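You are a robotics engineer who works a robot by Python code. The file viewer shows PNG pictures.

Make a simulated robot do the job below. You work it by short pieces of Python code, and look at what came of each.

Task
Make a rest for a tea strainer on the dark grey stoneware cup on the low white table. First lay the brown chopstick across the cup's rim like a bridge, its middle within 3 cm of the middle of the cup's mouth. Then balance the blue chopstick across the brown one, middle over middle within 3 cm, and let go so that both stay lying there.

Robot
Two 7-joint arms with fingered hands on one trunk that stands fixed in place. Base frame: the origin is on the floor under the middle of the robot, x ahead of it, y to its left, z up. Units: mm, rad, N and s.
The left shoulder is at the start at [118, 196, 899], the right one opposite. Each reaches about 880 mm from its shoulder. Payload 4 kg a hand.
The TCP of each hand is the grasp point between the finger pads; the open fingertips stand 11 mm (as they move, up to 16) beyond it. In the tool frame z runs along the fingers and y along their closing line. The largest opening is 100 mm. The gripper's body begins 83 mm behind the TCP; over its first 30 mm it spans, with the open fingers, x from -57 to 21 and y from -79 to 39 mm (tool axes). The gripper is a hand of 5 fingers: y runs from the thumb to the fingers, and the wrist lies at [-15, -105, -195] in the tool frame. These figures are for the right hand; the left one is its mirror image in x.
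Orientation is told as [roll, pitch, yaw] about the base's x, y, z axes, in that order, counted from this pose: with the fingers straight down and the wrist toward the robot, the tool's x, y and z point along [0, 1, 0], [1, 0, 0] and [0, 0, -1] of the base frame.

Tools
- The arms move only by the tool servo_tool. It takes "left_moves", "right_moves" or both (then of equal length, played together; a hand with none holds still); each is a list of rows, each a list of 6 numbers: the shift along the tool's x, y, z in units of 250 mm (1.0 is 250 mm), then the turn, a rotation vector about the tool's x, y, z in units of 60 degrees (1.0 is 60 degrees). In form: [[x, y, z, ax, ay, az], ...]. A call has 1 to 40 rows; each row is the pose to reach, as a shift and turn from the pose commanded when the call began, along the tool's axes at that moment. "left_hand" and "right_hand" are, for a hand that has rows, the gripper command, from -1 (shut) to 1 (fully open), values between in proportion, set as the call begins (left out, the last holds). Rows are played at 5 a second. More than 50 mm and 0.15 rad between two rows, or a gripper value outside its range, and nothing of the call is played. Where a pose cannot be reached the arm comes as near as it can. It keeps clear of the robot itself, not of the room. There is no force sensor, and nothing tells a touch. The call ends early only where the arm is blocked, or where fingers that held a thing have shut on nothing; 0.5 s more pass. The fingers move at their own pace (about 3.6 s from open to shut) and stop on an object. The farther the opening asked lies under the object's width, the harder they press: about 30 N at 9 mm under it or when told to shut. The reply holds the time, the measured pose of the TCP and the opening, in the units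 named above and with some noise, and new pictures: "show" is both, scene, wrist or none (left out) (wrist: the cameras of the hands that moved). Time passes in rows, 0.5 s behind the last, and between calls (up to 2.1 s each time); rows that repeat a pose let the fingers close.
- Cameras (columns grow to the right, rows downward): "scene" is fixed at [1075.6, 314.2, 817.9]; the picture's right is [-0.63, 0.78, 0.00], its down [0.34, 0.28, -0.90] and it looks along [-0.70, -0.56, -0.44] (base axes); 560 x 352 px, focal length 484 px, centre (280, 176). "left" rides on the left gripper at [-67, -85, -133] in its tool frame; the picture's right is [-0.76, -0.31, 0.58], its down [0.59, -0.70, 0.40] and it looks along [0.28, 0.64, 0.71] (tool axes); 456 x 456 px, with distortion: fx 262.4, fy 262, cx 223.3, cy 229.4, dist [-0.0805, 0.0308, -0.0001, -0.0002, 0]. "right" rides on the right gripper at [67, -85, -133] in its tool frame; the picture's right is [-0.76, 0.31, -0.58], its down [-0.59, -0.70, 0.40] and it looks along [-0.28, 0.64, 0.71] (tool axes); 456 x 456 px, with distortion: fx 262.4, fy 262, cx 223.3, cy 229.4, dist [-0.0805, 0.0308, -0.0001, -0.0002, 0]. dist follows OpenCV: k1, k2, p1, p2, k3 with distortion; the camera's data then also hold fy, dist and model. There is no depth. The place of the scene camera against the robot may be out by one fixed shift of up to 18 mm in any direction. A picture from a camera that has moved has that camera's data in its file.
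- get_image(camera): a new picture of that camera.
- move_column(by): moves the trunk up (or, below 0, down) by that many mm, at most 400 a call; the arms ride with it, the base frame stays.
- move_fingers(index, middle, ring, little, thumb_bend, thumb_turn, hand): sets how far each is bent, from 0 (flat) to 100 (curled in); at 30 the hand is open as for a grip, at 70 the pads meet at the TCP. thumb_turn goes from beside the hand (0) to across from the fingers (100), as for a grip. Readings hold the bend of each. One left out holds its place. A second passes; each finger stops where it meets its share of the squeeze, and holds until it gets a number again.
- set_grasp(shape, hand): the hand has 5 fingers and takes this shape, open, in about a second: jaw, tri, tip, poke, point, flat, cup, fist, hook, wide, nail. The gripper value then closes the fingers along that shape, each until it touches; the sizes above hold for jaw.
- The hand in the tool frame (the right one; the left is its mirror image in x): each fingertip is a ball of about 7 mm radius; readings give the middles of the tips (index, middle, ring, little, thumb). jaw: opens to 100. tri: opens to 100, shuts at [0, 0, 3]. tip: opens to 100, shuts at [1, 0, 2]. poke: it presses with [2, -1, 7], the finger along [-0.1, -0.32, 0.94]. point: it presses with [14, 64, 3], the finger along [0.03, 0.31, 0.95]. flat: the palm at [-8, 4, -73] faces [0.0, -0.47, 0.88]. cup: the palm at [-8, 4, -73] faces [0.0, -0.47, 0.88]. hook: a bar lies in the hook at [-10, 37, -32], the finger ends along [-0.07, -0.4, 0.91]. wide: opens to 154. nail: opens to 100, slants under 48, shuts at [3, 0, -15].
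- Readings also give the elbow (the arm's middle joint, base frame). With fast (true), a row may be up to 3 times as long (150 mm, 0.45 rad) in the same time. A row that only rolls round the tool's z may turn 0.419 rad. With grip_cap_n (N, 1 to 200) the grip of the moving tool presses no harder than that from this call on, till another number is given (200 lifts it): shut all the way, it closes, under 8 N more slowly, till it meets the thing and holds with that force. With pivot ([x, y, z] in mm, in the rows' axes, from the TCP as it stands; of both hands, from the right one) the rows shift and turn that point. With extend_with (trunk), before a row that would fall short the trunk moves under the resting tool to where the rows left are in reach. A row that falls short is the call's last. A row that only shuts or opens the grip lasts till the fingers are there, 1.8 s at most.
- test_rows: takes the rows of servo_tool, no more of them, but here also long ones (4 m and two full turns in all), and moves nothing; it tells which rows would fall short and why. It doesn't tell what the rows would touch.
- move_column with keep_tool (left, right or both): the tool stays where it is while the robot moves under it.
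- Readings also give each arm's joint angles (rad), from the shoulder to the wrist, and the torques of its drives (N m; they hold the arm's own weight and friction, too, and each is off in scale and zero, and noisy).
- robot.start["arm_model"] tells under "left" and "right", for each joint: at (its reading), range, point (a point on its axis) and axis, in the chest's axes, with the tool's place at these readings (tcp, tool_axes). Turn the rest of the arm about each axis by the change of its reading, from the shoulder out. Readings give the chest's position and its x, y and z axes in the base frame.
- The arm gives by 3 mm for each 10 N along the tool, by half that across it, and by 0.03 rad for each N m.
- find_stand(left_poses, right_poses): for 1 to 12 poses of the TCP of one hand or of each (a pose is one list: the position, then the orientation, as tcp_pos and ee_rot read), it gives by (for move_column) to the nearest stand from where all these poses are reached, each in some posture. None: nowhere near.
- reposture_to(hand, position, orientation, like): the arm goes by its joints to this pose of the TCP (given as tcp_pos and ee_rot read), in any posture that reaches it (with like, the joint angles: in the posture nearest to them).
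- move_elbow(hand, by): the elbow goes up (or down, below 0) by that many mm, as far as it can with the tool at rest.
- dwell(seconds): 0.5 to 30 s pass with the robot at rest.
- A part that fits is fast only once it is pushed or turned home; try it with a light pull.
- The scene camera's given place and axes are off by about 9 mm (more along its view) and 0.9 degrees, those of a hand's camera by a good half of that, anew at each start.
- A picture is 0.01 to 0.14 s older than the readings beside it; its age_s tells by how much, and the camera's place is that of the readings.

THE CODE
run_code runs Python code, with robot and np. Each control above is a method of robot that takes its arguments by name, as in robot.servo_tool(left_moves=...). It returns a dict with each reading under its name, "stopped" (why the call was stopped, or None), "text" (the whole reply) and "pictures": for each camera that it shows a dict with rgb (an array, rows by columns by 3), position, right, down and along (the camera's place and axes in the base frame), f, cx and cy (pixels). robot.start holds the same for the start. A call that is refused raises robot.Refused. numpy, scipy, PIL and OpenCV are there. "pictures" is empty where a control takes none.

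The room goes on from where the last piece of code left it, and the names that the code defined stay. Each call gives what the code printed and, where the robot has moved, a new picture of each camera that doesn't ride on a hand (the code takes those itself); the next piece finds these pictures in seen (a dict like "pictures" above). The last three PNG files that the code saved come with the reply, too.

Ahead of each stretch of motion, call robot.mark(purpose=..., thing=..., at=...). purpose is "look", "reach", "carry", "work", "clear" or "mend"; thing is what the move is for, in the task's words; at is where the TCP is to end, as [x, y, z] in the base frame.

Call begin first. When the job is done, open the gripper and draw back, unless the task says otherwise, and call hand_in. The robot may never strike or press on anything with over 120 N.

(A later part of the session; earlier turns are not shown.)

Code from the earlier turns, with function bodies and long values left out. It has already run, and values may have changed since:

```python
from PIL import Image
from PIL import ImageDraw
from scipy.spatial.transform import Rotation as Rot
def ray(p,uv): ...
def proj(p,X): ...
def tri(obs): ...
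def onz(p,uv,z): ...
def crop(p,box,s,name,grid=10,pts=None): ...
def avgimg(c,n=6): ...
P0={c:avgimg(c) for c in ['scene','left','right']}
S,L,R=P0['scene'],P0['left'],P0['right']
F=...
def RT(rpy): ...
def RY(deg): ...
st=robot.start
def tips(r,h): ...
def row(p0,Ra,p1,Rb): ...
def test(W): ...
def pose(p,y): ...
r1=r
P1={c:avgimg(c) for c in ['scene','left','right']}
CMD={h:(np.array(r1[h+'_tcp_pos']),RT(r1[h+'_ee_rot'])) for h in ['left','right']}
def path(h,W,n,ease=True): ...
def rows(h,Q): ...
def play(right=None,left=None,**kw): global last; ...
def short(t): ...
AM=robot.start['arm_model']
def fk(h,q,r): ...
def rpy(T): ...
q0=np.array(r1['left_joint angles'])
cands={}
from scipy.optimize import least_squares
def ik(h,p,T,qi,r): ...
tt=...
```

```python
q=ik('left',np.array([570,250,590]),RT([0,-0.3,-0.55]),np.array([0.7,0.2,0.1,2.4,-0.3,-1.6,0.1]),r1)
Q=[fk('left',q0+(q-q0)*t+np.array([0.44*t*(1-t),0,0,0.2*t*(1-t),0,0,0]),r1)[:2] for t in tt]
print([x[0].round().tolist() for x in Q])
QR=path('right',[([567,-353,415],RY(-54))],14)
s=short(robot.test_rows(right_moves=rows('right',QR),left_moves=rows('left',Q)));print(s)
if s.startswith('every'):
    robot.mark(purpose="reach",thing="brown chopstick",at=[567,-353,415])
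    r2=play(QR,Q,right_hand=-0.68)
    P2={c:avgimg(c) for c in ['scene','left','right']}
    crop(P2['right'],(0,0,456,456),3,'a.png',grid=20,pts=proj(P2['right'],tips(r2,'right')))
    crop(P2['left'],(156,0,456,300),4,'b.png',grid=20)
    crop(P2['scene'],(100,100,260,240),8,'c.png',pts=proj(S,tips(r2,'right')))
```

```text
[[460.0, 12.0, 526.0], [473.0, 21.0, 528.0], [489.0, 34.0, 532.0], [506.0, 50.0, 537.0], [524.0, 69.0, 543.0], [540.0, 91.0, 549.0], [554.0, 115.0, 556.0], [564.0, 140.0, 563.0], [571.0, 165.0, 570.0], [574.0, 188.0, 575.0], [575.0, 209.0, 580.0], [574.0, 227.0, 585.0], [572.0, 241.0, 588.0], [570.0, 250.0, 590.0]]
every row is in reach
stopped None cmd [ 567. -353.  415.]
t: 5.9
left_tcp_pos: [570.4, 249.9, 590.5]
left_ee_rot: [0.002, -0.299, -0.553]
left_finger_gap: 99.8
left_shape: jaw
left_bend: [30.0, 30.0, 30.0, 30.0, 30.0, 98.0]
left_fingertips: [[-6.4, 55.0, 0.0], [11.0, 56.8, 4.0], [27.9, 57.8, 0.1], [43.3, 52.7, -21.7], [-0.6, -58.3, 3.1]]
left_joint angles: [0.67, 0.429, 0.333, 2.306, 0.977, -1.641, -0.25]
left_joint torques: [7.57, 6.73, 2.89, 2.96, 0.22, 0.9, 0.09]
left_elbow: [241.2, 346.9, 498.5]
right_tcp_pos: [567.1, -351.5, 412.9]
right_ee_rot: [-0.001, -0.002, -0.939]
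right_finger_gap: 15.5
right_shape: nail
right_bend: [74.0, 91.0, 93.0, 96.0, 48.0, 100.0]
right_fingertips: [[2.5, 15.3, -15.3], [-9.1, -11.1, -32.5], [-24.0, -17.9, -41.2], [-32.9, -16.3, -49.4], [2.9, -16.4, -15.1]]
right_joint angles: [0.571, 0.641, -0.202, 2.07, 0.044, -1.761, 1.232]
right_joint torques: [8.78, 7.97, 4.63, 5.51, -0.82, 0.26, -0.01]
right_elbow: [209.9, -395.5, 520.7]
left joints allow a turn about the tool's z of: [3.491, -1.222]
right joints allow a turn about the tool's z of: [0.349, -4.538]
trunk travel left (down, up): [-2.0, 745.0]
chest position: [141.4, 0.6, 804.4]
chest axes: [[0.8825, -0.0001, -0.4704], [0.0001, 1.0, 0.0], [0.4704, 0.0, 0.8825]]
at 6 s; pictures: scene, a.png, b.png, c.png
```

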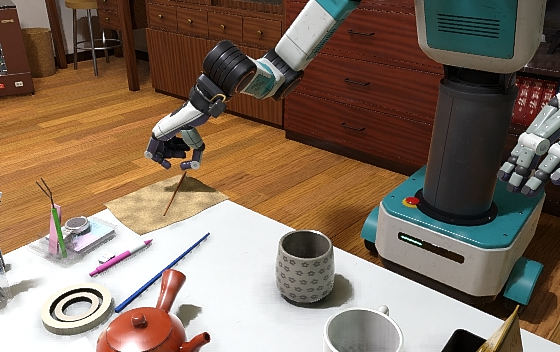

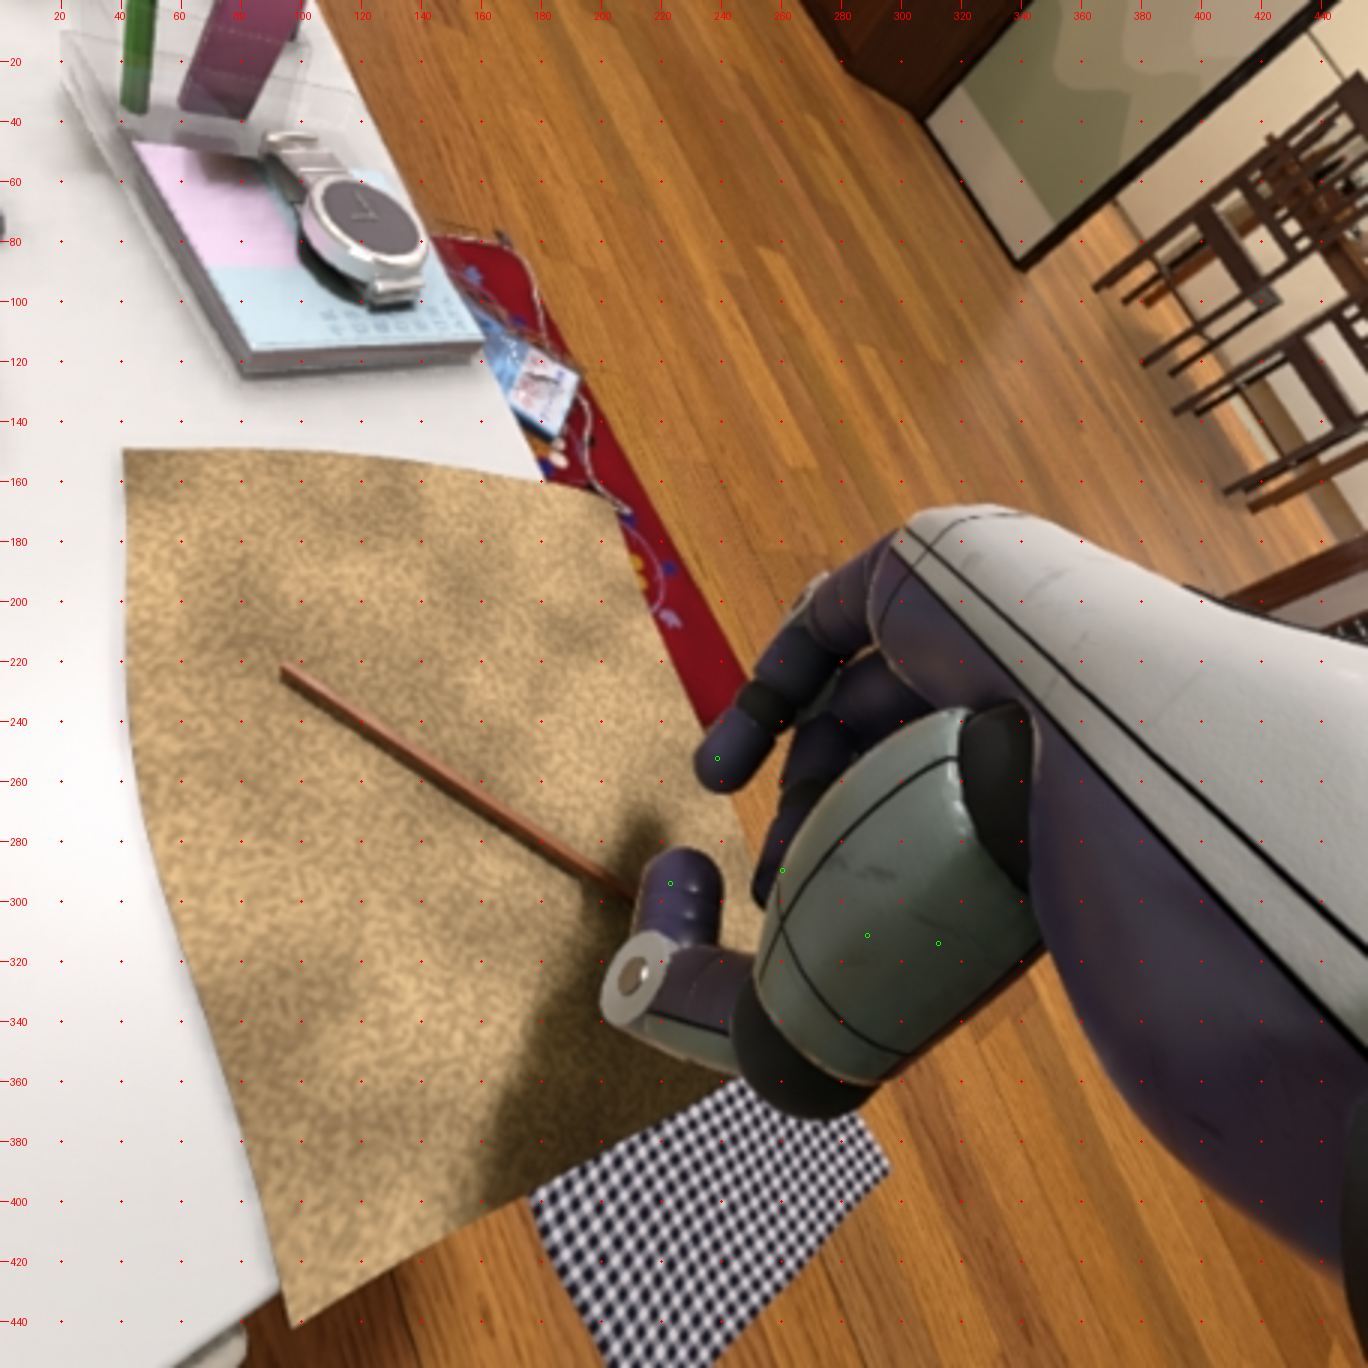

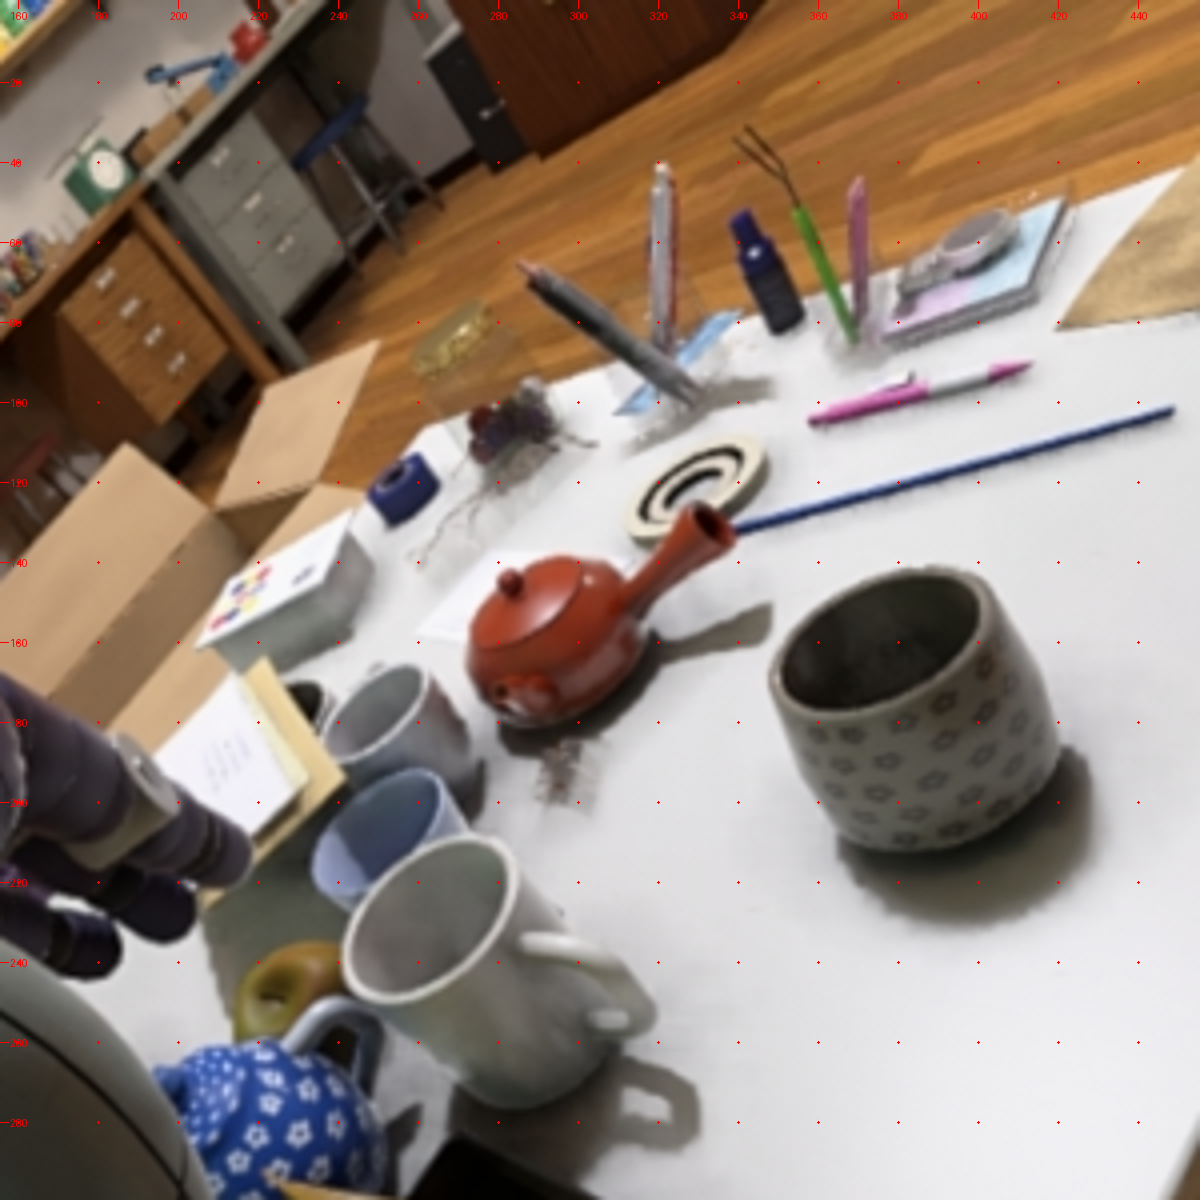

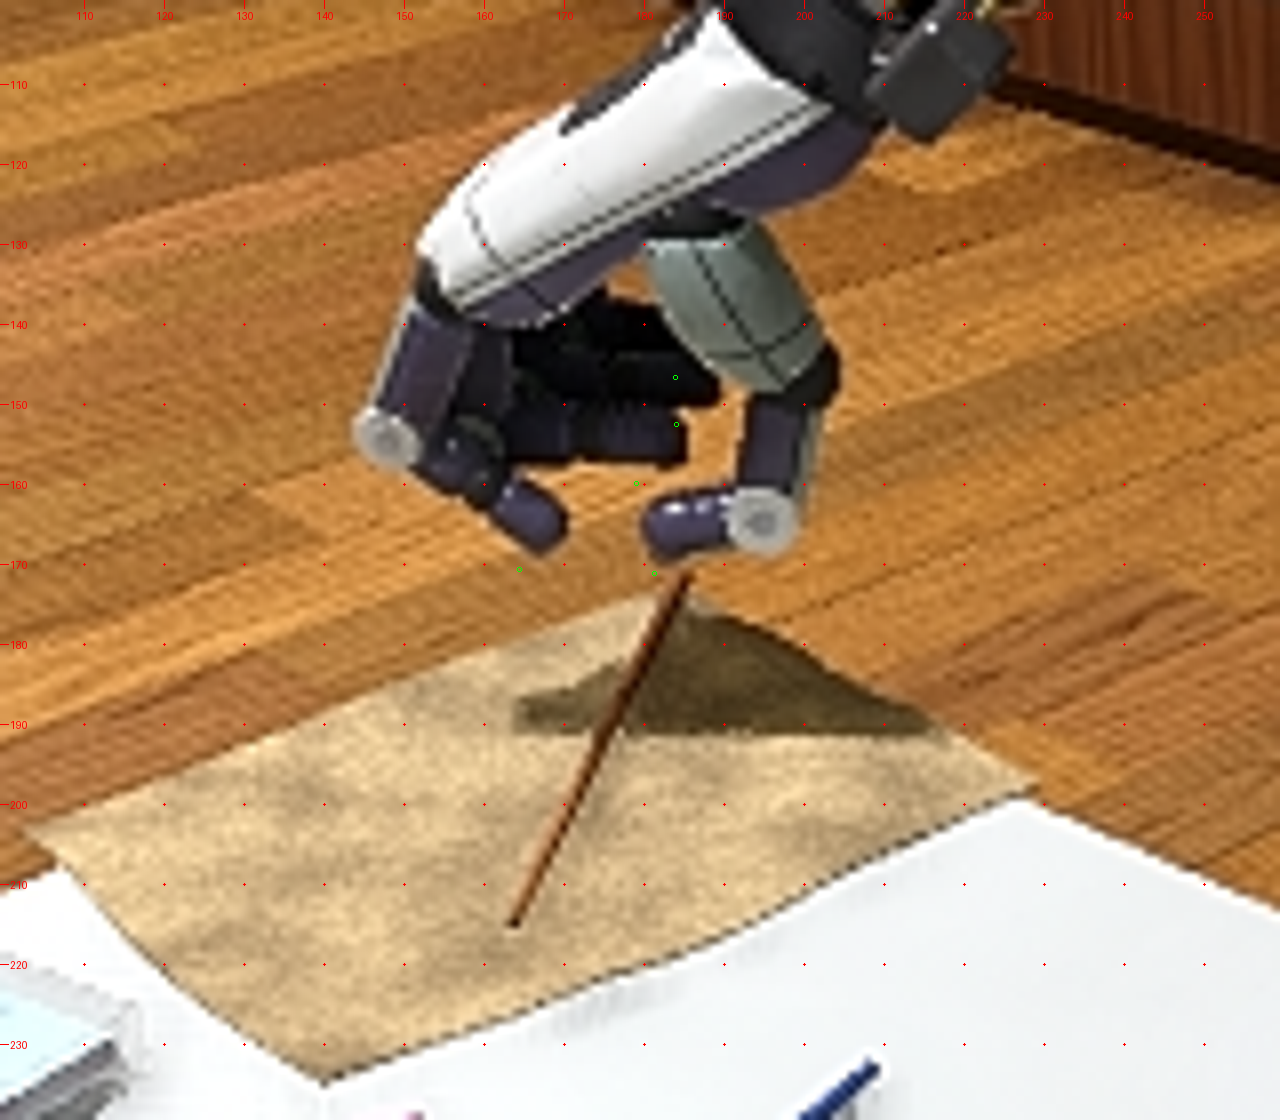

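```python
V={'S':('scene',S),'L0':('left',P0['left']),'R0':('right',P0['right']),'L1':('left',P1['left']),'R1':('right',P1['right']),'L2':('left',P2['left']),'R2':('right',P2['right'])}
O={k:{{'scene':'S','left':'L0','right':'R0'}[c]:uv for c,uv in v.items()} for k,v in F.items()}
def add(view,x0,y0,s,d):
    for k,(X,Y) in d.items(): O.setdefault(k,{})[view]=(x0+X/s-.5,y0+Y/s-.5)
add('R1',0,0,4,dict(blue_thin=(562,402),blue_thick=(744,129),brown_thin=(809,572),brown_thick=(878,1018),pen_tip=(781,412),pen_end=(884,289),cloth1=(840,465),cloth2=(524,712),cloth3=(1080,733),cloth4=(867,1053),book=(936,480),tape=(845,168)))
add('L1',156,0,4,dict(blue_thin=(831,409),blue_thick=(447,270),brown_thin=(1095,163),pen_tip=(831,209),pen_end=(637,130),cloth1=(901,152),book=(945,34),knob=(172,291),spout=(101,447),handle=(354,322),cup=(228,668),tape=(488,172)))
add('R2',0,0,3,dict(brown_thin=(283,670),cloth1=(123,449),cloth2=(292,1330),cloth3=(609,494),book=(249,351)))
add('L2',156,0,4,dict(blue_thin=(1175,410),pen_tip=(1033,365),pen_end=(809,421),cloth1=(1058,329),knob=(510,581),spout=(501,691),handle=(710,525),cup=(880,642),book=(1027,284)))
KN=[]
def kn(view,r,h,d):
    T=tips(r,h)
    for i,uv in d.items(): KN.append((view,T[i],uv))
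kn('S',r2,'right',{0:(166.5,164.8),4:(183.5,165.8)})
kn('S',r1,'right',{0:(207.5,115),4:(246.5,97.8)})
kn('S',r1,'left',{0:(358.7,158.6),1:(368.8,165.3),2:(378.9,165.7),3:(391.5,154.5)})
kn('S',st,'right',{0:(204.7,46.5),1:(198,47.3),4:(244.8,39)})
kn('S',st,'left',{0:(365.5,78.7),1:(376.6,84.3),2:(387.7,83.8),3:(402.7,68.3)})
kn('R2',r2,'right',{0:(240.5,254.5),4:(227,295.5)})
kn('R0',st,'right',{0:(239.5,218.3),1:(253.3,231.8),2:(271,241.5),4:(188,372)})
kn('L0',st,'left',{0:(210,213.3),1:(196,227),2:(177.5,236.3),4:(266,370)})
def corr(p,x):
    A=np.array([p['right'],p['down'],p['along']]).T; A=Rot.from_matrix(A).as_matrix()
    B=A@Rot.from_rotvec(x[3:6]).as_matrix()
    q=dict(p);q['position']=np.array(p['position'])+A@x[:3];q['right'],q['down'],q['along']=B.T
    return q
def BA(verbose=True):
    global CAL,X3,VC
    cams=['scene','left','right'];vs=list(V);ks=[k for k in O if len(O[k])>1]
    X0=np.array([tri([(V[v][1],uv) for v,uv in O[k].items()])[0] for k in ks])
    def un(x):
        c={n:x[6*i:6*i+6] for i,n in enumerate(cams)}
        d=x[18:18+6*len(vs)].reshape(-1,6)
        return c,d,{v:corr(V[v][1],c[V[v][0]]+d[i]) for i,v in enumerate(vs)},x[18+6*len(vs):].reshape(-1,3)
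    def f(x):
        c,d,vc,X=un(x);res=[]
        for v in vs:
            idx=[i for i,k in enumerate(ks) if v in O[k]]
            if idx: res.append(((proj(vc[v],X[idx])-np.array([O[ks[i]][v] for i in idx]))/0.6).ravel())
            K=[k for k in KN if k[0]==v]
            if K: res.append(((proj(vc[v],[k[1] for k in K])-np.array([k[2] for k in K]))/(0.8 if v=='S' else 1.5)).ravel())
        res.append(c['scene']/[12,12,14,.012,.012,.012])
        for n in cams[1:]: res.append(c[n]/[3,3,4,.007,.007,.007])
        res.append((d/[.3,.3,.3,.001,.001,.001]).ravel())
        return np.concatenate(res)
    s=least_squares(f,np.r_[np.zeros(18+6*len(vs)),X0.ravel()],loss='soft_l1',x_scale='jac')
    CAL,d,VC,X=un(s.x);X3=dict(zip(ks,X))
    sd=np.sqrt(np.diag(np.linalg.inv(s.jac.T@s.jac)))[18+6*len(vs):].reshape(-1,3)
    for n in cams: print(n,CAL[n].round(4))
    if verbose:
        for k,e in zip(ks,sd): print(k,X3[k].round(1),e.round(1),{v:round(float(np.linalg.norm(proj(VC[v],X3[k])-uv)),1) for v,uv in O[k].items()})
        print([(v,(proj(VC[v],X)-uv).round(1).tolist()) for v,X,uv in KN])
np.set_printoptions(suppress=True)
BA()
crop(P2['right'],(80,200,260,330),8,'a.png')
crop(P1['right'],(170,130,250,270),10,'b.png')
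```

```text
scene [-8.8666 -1.8751 -3.4127 -0.0121  0.0062 -0.0043]
left [-2.8584  2.1092  0.4134 -0.0074  0.004  -0.0029]
right [-1.7539 -0.6168 -2.7468  0.0061  0.0017  0.0045]
blue_thin [ 630.3 -200.2  373.2] [0.8 0.7 1.1] {'S': 0.2, 'L0': 0.1, 'R0': 0.1, 'R1': 0.5, 'L1': 0.1, 'L2': 0.4}
blue_thick [ 836.9 -159.4  376. ] [1.3 1.  1.4] {'S': 0.4, 'L0': 0.3, 'R0': 0.5, 'R1': 0.3, 'L1': 0.2}
brown_thin [ 641.7 -300.5  374.5] [0.7 0.8 1.2] {'S': 0.4, 'L0': 0.2, 'R0': 0.7, 'R1': 0.5, 'L1': 0.1, 'R2': 0.4}
brown_thick [ 504.7 -399.4  375.8] [1.1 1.1 1.5] {'S': 0.0, 'R0': 1.2, 'R1': 0.7}
pen_tip [ 703.  -254.9  375.3] [0.9 0.8 1.2] {'S': 0.3, 'L0': 0.2, 'R0': 0.1, 'R1': 0.5, 'L1': 0.2, 'L2': 0.3}
pen_end [ 817.5 -249.7  377.2] [1.1 1.  1.3] {'S': 0.1, 'L0': 0.2, 'R0': 0.2, 'R1': 0.4, 'L1': 0.2, 'L2': 0.1}
cloth1 [ 704.8 -284.6  372.7] [0.9 0.8 1.1] {'S': 0.2, 'L0': 0.3, 'R0': 0.1, 'R1': 0.1, 'L1': 0.5, 'R2': 0.3, 'L2': 0.4}
cloth2 [ 520.1 -258.9  372.3] [0.6 0.7 1.1] {'S': 0.8, 'R0': 0.5, 'R1': 0.0, 'R2': 0.2}
cloth3 [ 683.8 -429.6  368.8] [1.4 1.4 1.4] {'S': 1.6, 'R0': 0.8, 'R1': 0.6, 'R2': 1.4}
cloth4 [ 497.7 -404.1  367.8] [1.2 1.2 2. ] {'S': 3.8, 'R0': 0.1, 'R1': 0.5}
knob [866.7 -58.5 443.6] [1.4 1.  1.4] {'S': 0.2, 'L0': 0.9, 'R0': 0.1, 'L1': 0.1, 'L2': 0.2}
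spout [831.4   8.8 431.9] [1.5 1.  1.4] {'S': 1.1, 'L0': 0.9, 'R0': 0.5, 'L1': 0.4, 'L2': 0.3}
cup [639.3   0.9 445. ] [1.  0.7 0.9] {'S': 0.2, 'L0': 0.0, 'L1': 0.3, 'L2': 0.4}
book [ 729.2 -319.5  380.8] [1.  0.9 1.2] {'S': 0.5, 'L0': 0.5, 'R0': 0.2, 'R1': 0.6, 'L1': 0.5, 'R2': 0.2, 'L2': 0.4}
handle [ 778.6 -105.8  423.2] [1.6 1.  1.5] {'L0': 0.4, 'R0': 0.4, 'L1': 0.1, 'L2': 0.3}
tape [ 865.  -201.4  382.6] [1.5 1.1 1.4] {'S': 1.0, 'L0': 0.1, 'R0': 0.7, 'R1': 0.5, 'L1': 0.1}
[('S', [-0.0, 0.5]), ('S', [-0.2, 0.2]), ('S', [-0.1, 0.3]), ('S', [-0.5, -0.1]), ('S', [-0.1, 0.4]), ('S', [-0.5, -0.1]), ('S', [-0.4, 0.6]), ('S', [-0.2, -0.3]), ('S', [-0.0, 0.1]), ('S', [0.2, 0.6]), ('S', [-0.5, -0.6]), ('S', [0.9, -0.1]), ('S', [0.3, -0.2]), ('S', [0.6, -0.1]), ('S', [0.2, 0.1]), ('R2', [0.6, -0.3]), ('R2', [-0.8, -0.2]), ('R0', [0.9, -0.3]), ('R0', [-1.1, -0.4]), ('R0', [-0.2, 0.1]), ('R0', [0.6, -0.4]), ('L0', [-0.3, -0.0]), ('L0', [-0.1, 0.1]), ('L0', [-0.2, 0.2]), ('L0', [-0.3, -0.3])]
at 6 s; pictures: a.png, b.png
```

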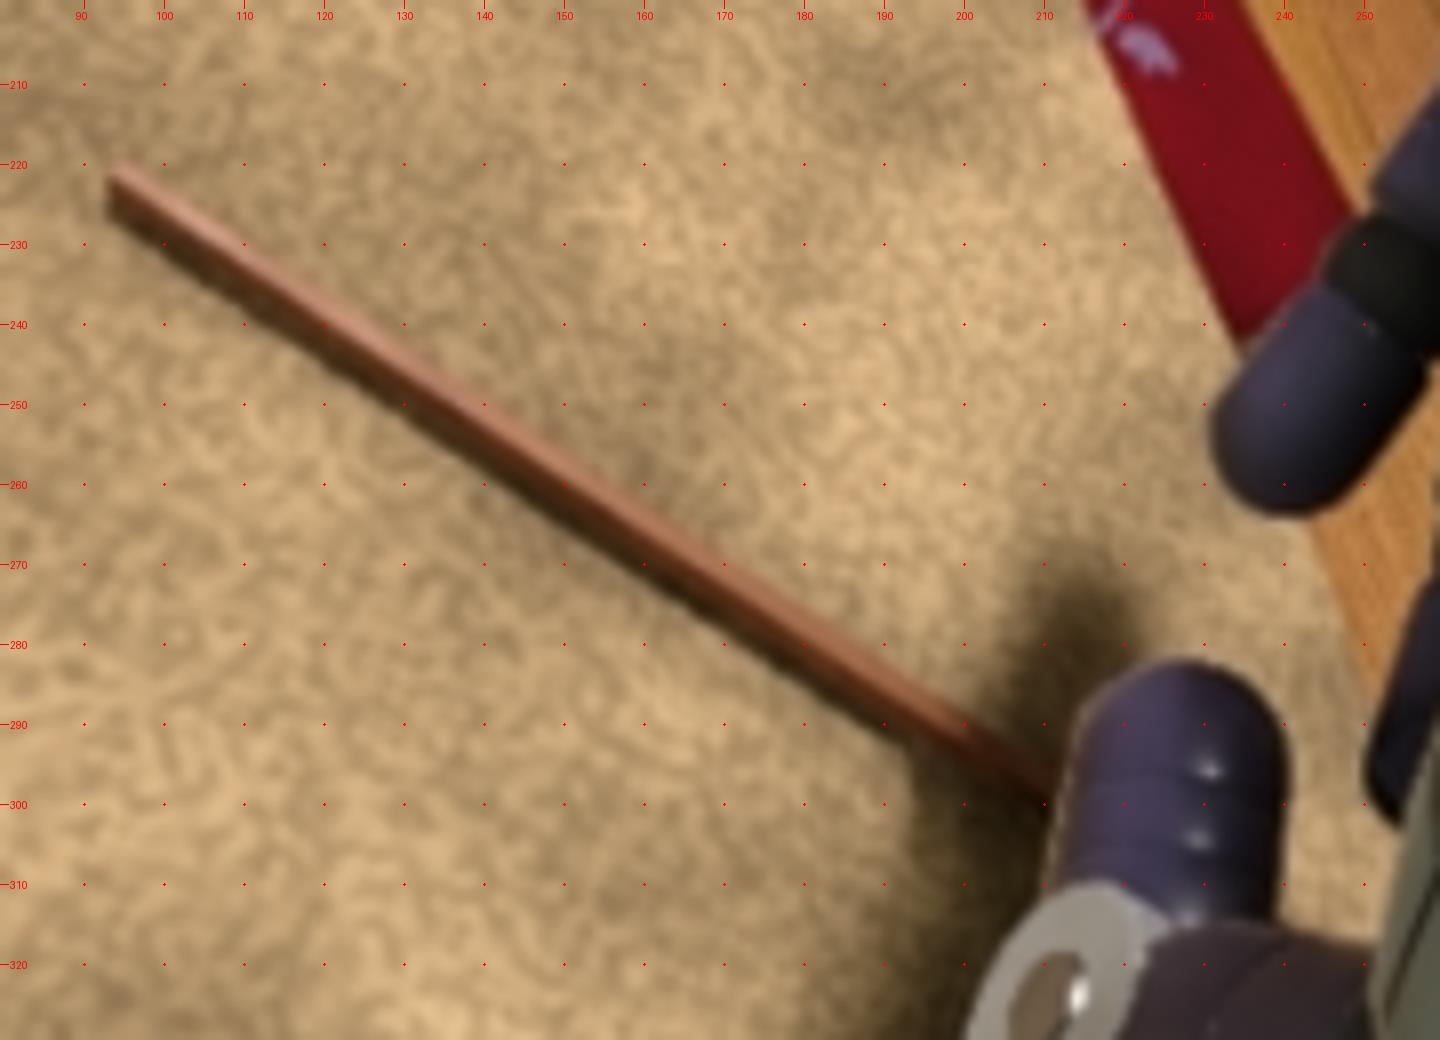

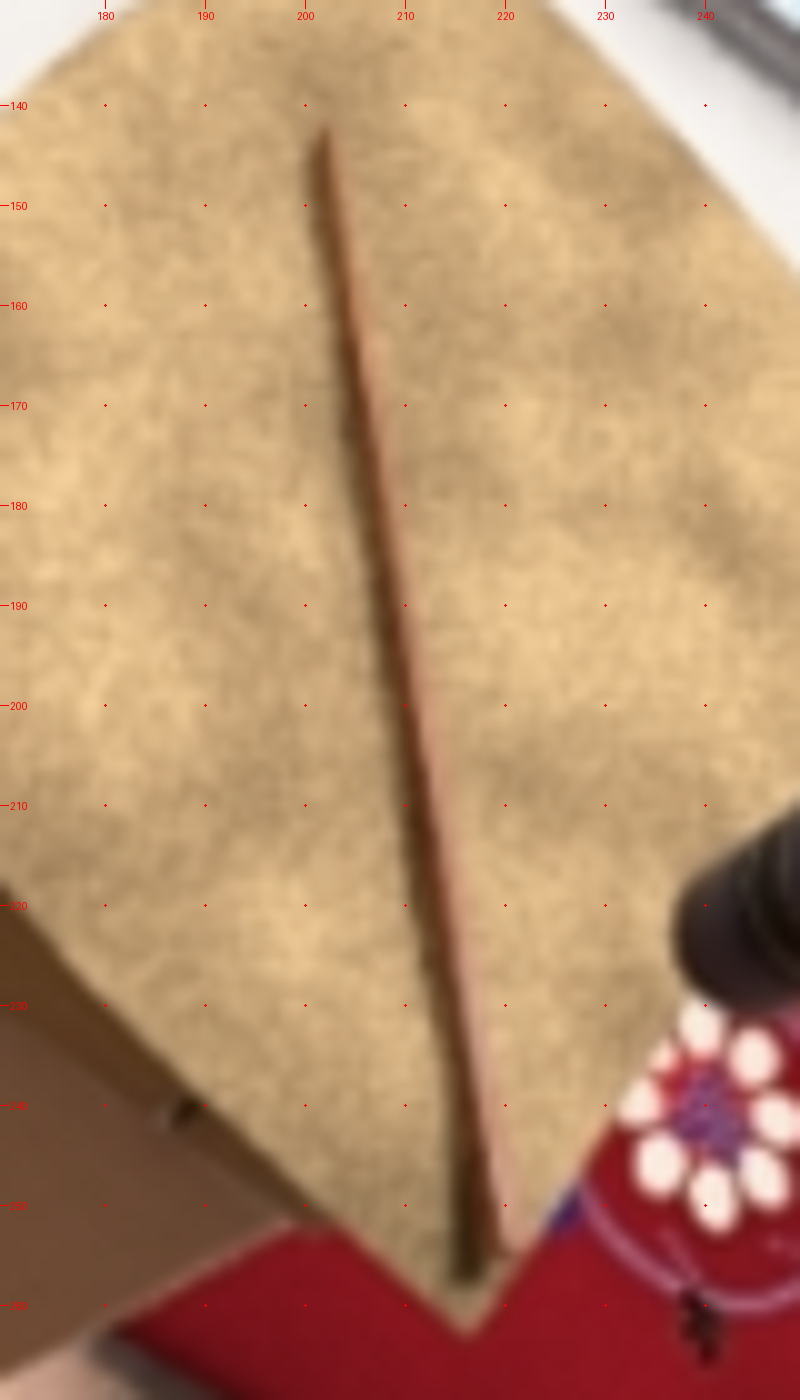

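```python
O['brown_thick']['R1']=(220,255);O['brown_thick']['R0']=(169.5,291.2);O.pop('cloth4',None);O['cloth3'].pop('S',None)
BA(False);print({k:X3[k].round(1) for k in X3 if k[:2] in('br','bl','cl','cu')})
def overlay(p,box,s,name,lines):
    x0,y0,x1,y1=box
    im=Image.fromarray(p['rgb']).crop(box).resize(((x1-x0)*s,(y1-y0)*s),Image.BICUBIC);d=ImageDraw.Draw(im)
    for Ln in lines:
        for u,v in np.atleast_2d(proj(p,Ln)):
            X=(u-x0+.5)*s;Y=(v-y0+.5)*s;d.ellipse([X-1,Y-1,X+1,Y+1],fill='lime')
    im.save(name)
def stick(A,B,wa,wb,n=18):
    u=(B-A)/np.linalg.norm(B-A);v=np.cross([0,0,1],u);v/=np.linalg.norm(v);w=np.cross(u,v)
    return [np.linspace(A+(i*v+j*w)*wa/2,B+(i*v+j*w)*wb/2,n) for i in(-1,1) for j in(-1,1)]
Ls=stick(X3['brown_thin'],X3['brown_thick'],3.2,5)
overlay(VC['R2'],(80,200,260,330),8,'a.png',Ls)
overlay(VC['R1'],(170,130,250,270),10,'b.png',Ls)
overlay(VC['S'],(150,160,200,225),16,'c.png',Ls)
```

```text
scene [-8.202  -1.465  -2.7946 -0.0114  0.0053 -0.0043]
left [-2.8422  2.0722  0.3901 -0.0076  0.0037 -0.0032]
right [-1.8968 -0.5793 -2.9654  0.0064  0.0016  0.0048]
{'blue_thin': array([ 630.3, -200. ,  373.4]), 'blue_thick': array([ 836.7, -159.2,  376.2]), 'brown_thin': array([ 641.7, -300.2,  374.8]), 'brown_thick': array([ 504.3, -400.8,  375.9]), 'cloth1': array([ 704.8, -284.3,  373. ]), 'cloth2': array([ 520.2, -258.6,  372.2]), 'cloth3': array([ 686.5, -431.7,  366.6]), 'cup': array([639.2,   1. , 445.1])}
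at 6 s; pictures: a.png, b.png, c.png
```

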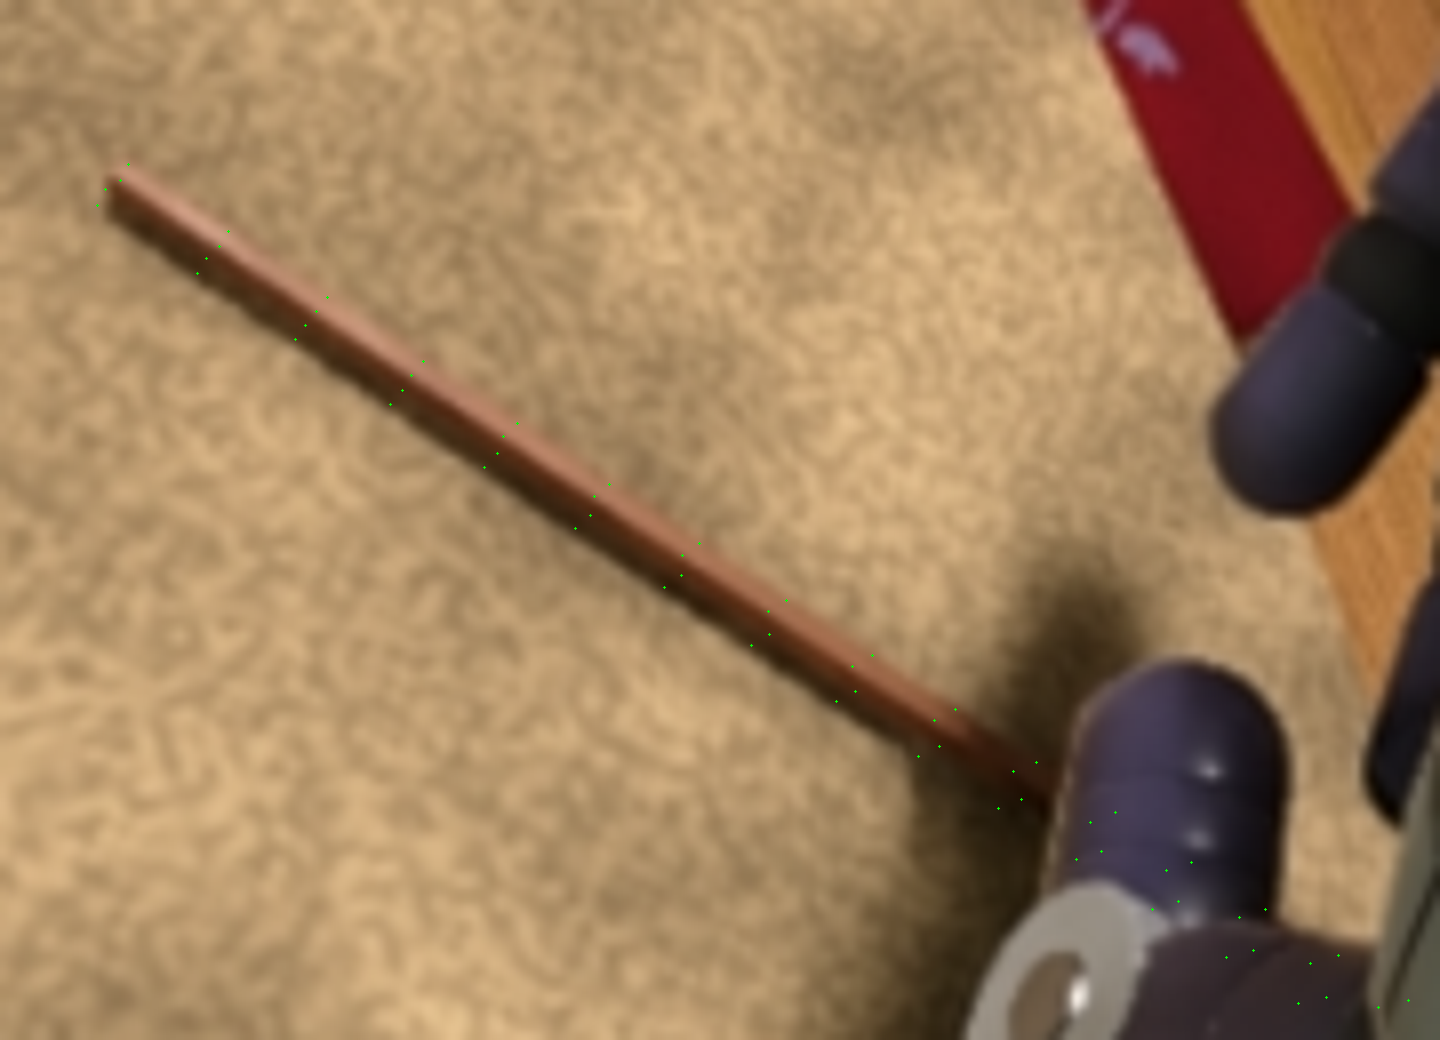

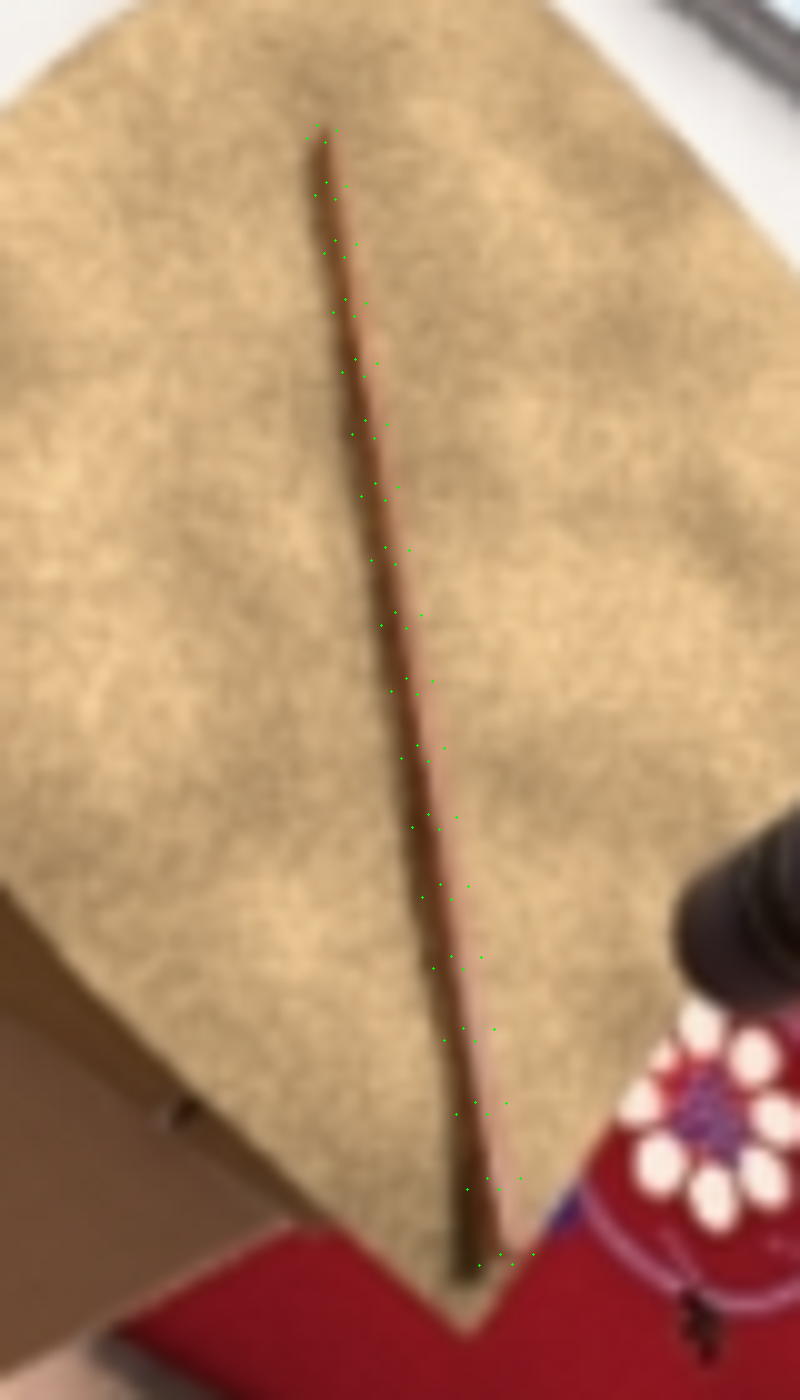

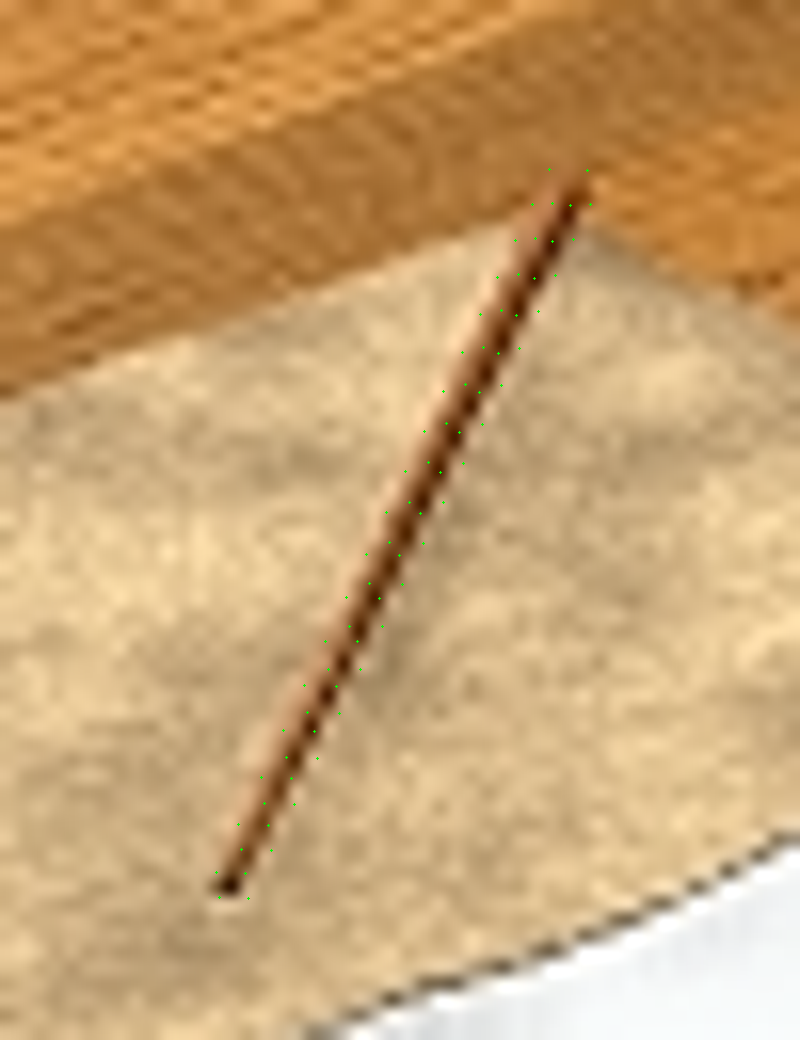

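```python
print([robot.get_image(camera='right')['pictures']['right']['position'] for i in range(3)])
CMD['right']=(np.array(r2['right_tcp_pos']),RT(r2['right_ee_rot']))
ub=X3['brown_thin']-X3['brown_thick'];ub[2]=0;ub/=np.linalg.norm(ub)
yb=np.degrees(np.arctan2(ub[1],ub[0]))-90
G=(X3['brown_thin']+X3['brown_thick'])/2-6*ub
Tb=G-RY(yb)@[2.7,-0.5,0];Tb[2]=369
robot.mark(purpose="reach",thing="brown chopstick",at=[float(Tb[0]),float(Tb[1]),364])
r3=play(path('right',[(Tb,RY(yb))],6))
def cal(c,n=4): return corr(avgimg(c,n),CAL[c])
def look(r,lines=[],sbox=(130,140,230,230),rbox=(100,170,320,360)):
    global cs,cr
    cs,cr=cal('scene'),cal('right')
    overlay(cr,rbox,5,'a.png',lines+[tips(r,'right')[[0,4]]])
    overlay(cs,sbox,max(2,1000//(sbox[2]-sbox[0])),'b.png',lines+[tips(r,'right')[[0,4]]])
look(r3,Ls);P3={'right':avgimg('right')}
```

```text
[array([ 570. , -242.3,  549.4]), array([ 570. , -242.3,  549.4]), array([ 570. , -242.3,  549.4])]
stopped None cmd [ 566.2 -356.   369. ]
t: 7.4
right_tcp_pos: [566.4, -357.0, 370.2]
right_ee_rot: [-0.001, -0.002, -0.937]
right_finger_gap: 15.5
right_shape: nail
right_bend: [74.0, 91.0, 93.0, 96.0, 48.0, 100.0]
right_fingertips: [[2.5, 15.3, -15.3], [-9.1, -11.1, -32.5], [-24.0, -17.9, -41.2], [-32.9, -16.3, -49.4], [2.9, -16.4, -15.1]]
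right_joint angles: [0.525, 0.632, -0.229, 1.979, 0.01, -1.632, 1.269]
right_joint torques: [9.23, 7.9, 4.86, 5.18, -0.82, 0.31, -0.07]
right_elbow: [198.4, -393.5, 517.4]
right joints allow a turn about the tool's z of: [3.142, -4.363]
trunk travel left (down, up): [-2.0, 745.0]
chest position: [141.3, 0.6, 804.5]
chest axes: [[0.8826, -0.0001, -0.4702], [0.0001, 1.0, 0.0], [0.4702, 0.0, 0.8826]]
at 7 s; pictures: scene, a.png, b.png
```

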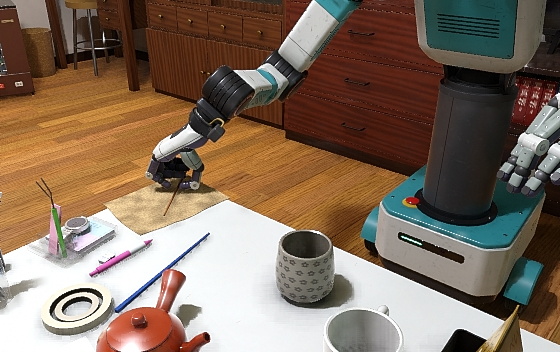

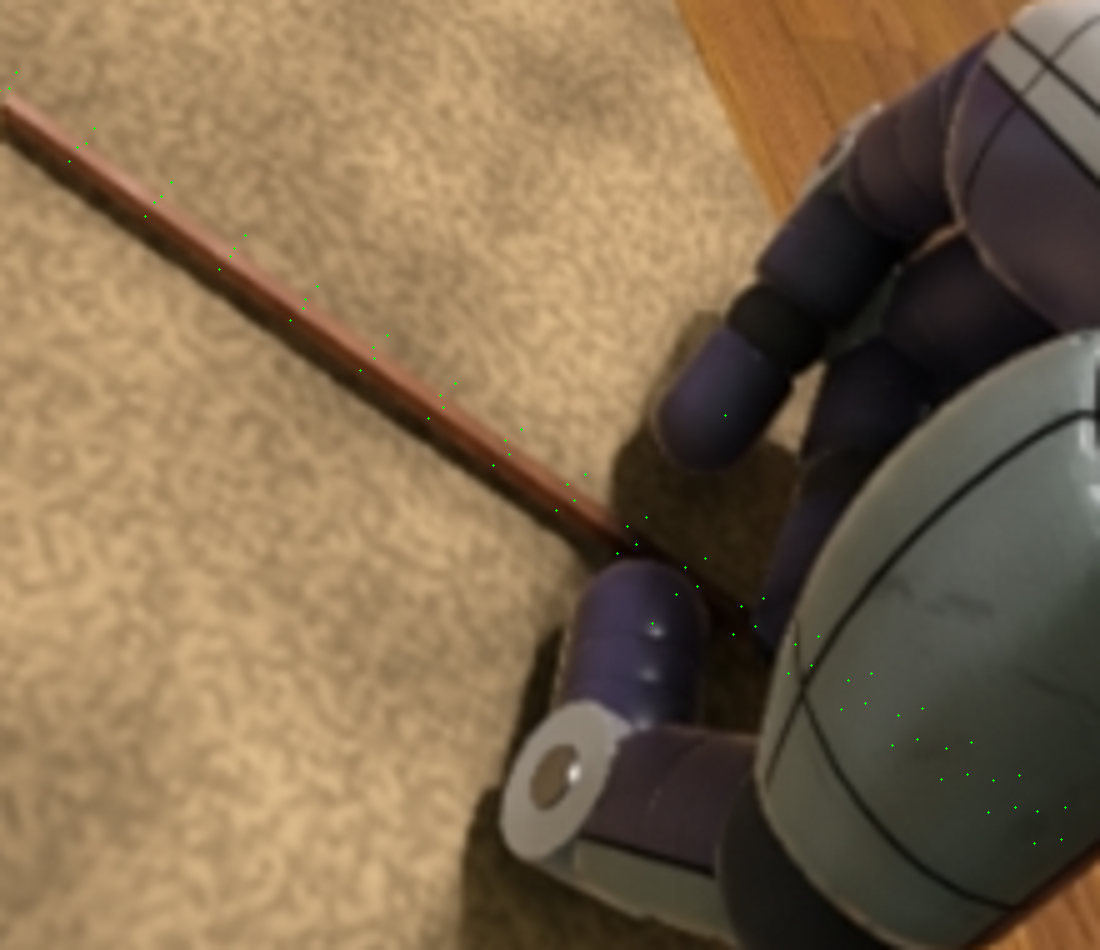

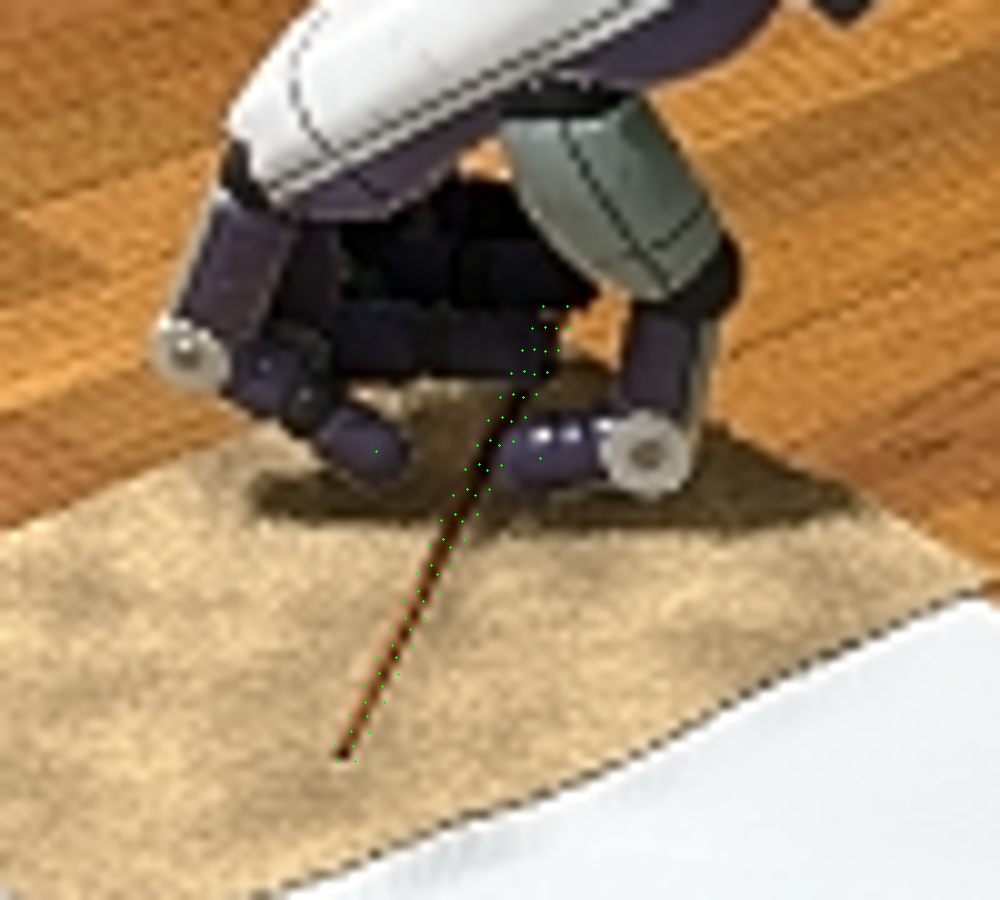

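```python
def camA(p): return Rot.from_matrix(np.array([p['right'],p['down'],p['along']]).T).as_matrix()
for r,p in [(st,P0),(r1,P1),(r2,P2),(r3,P3)]:
    T=RT(r['right_ee_rot']);print((T.T@(p['right']['position']-r['right_tcp_pos'])).round(1),Rot.from_matrix(T.T@camA(p['right'])).as_rotvec().round(4))
print(robot.get_image(camera='right')['text'])
V['R3']=('right',P3['right'])
crop(P3['right'],(80,160,160,230),10,'a.png')
crop(P3['right'],(0,0,456,456),3,'b.png',grid=20)
```

```text
[  65.4  -85.5 -133.3] [-0.6561  0.7926  2.4223]
[  67.   -84.9 -134. ] [-0.6536  0.7938  2.4226]
[  66.7  -86.1 -136.7] [-0.6548  0.7932  2.4235]
[  66.6  -85.7 -132.3] [-0.6557  0.795   2.4236]
taken
at 7 s; pictures: a.png, b.png
```

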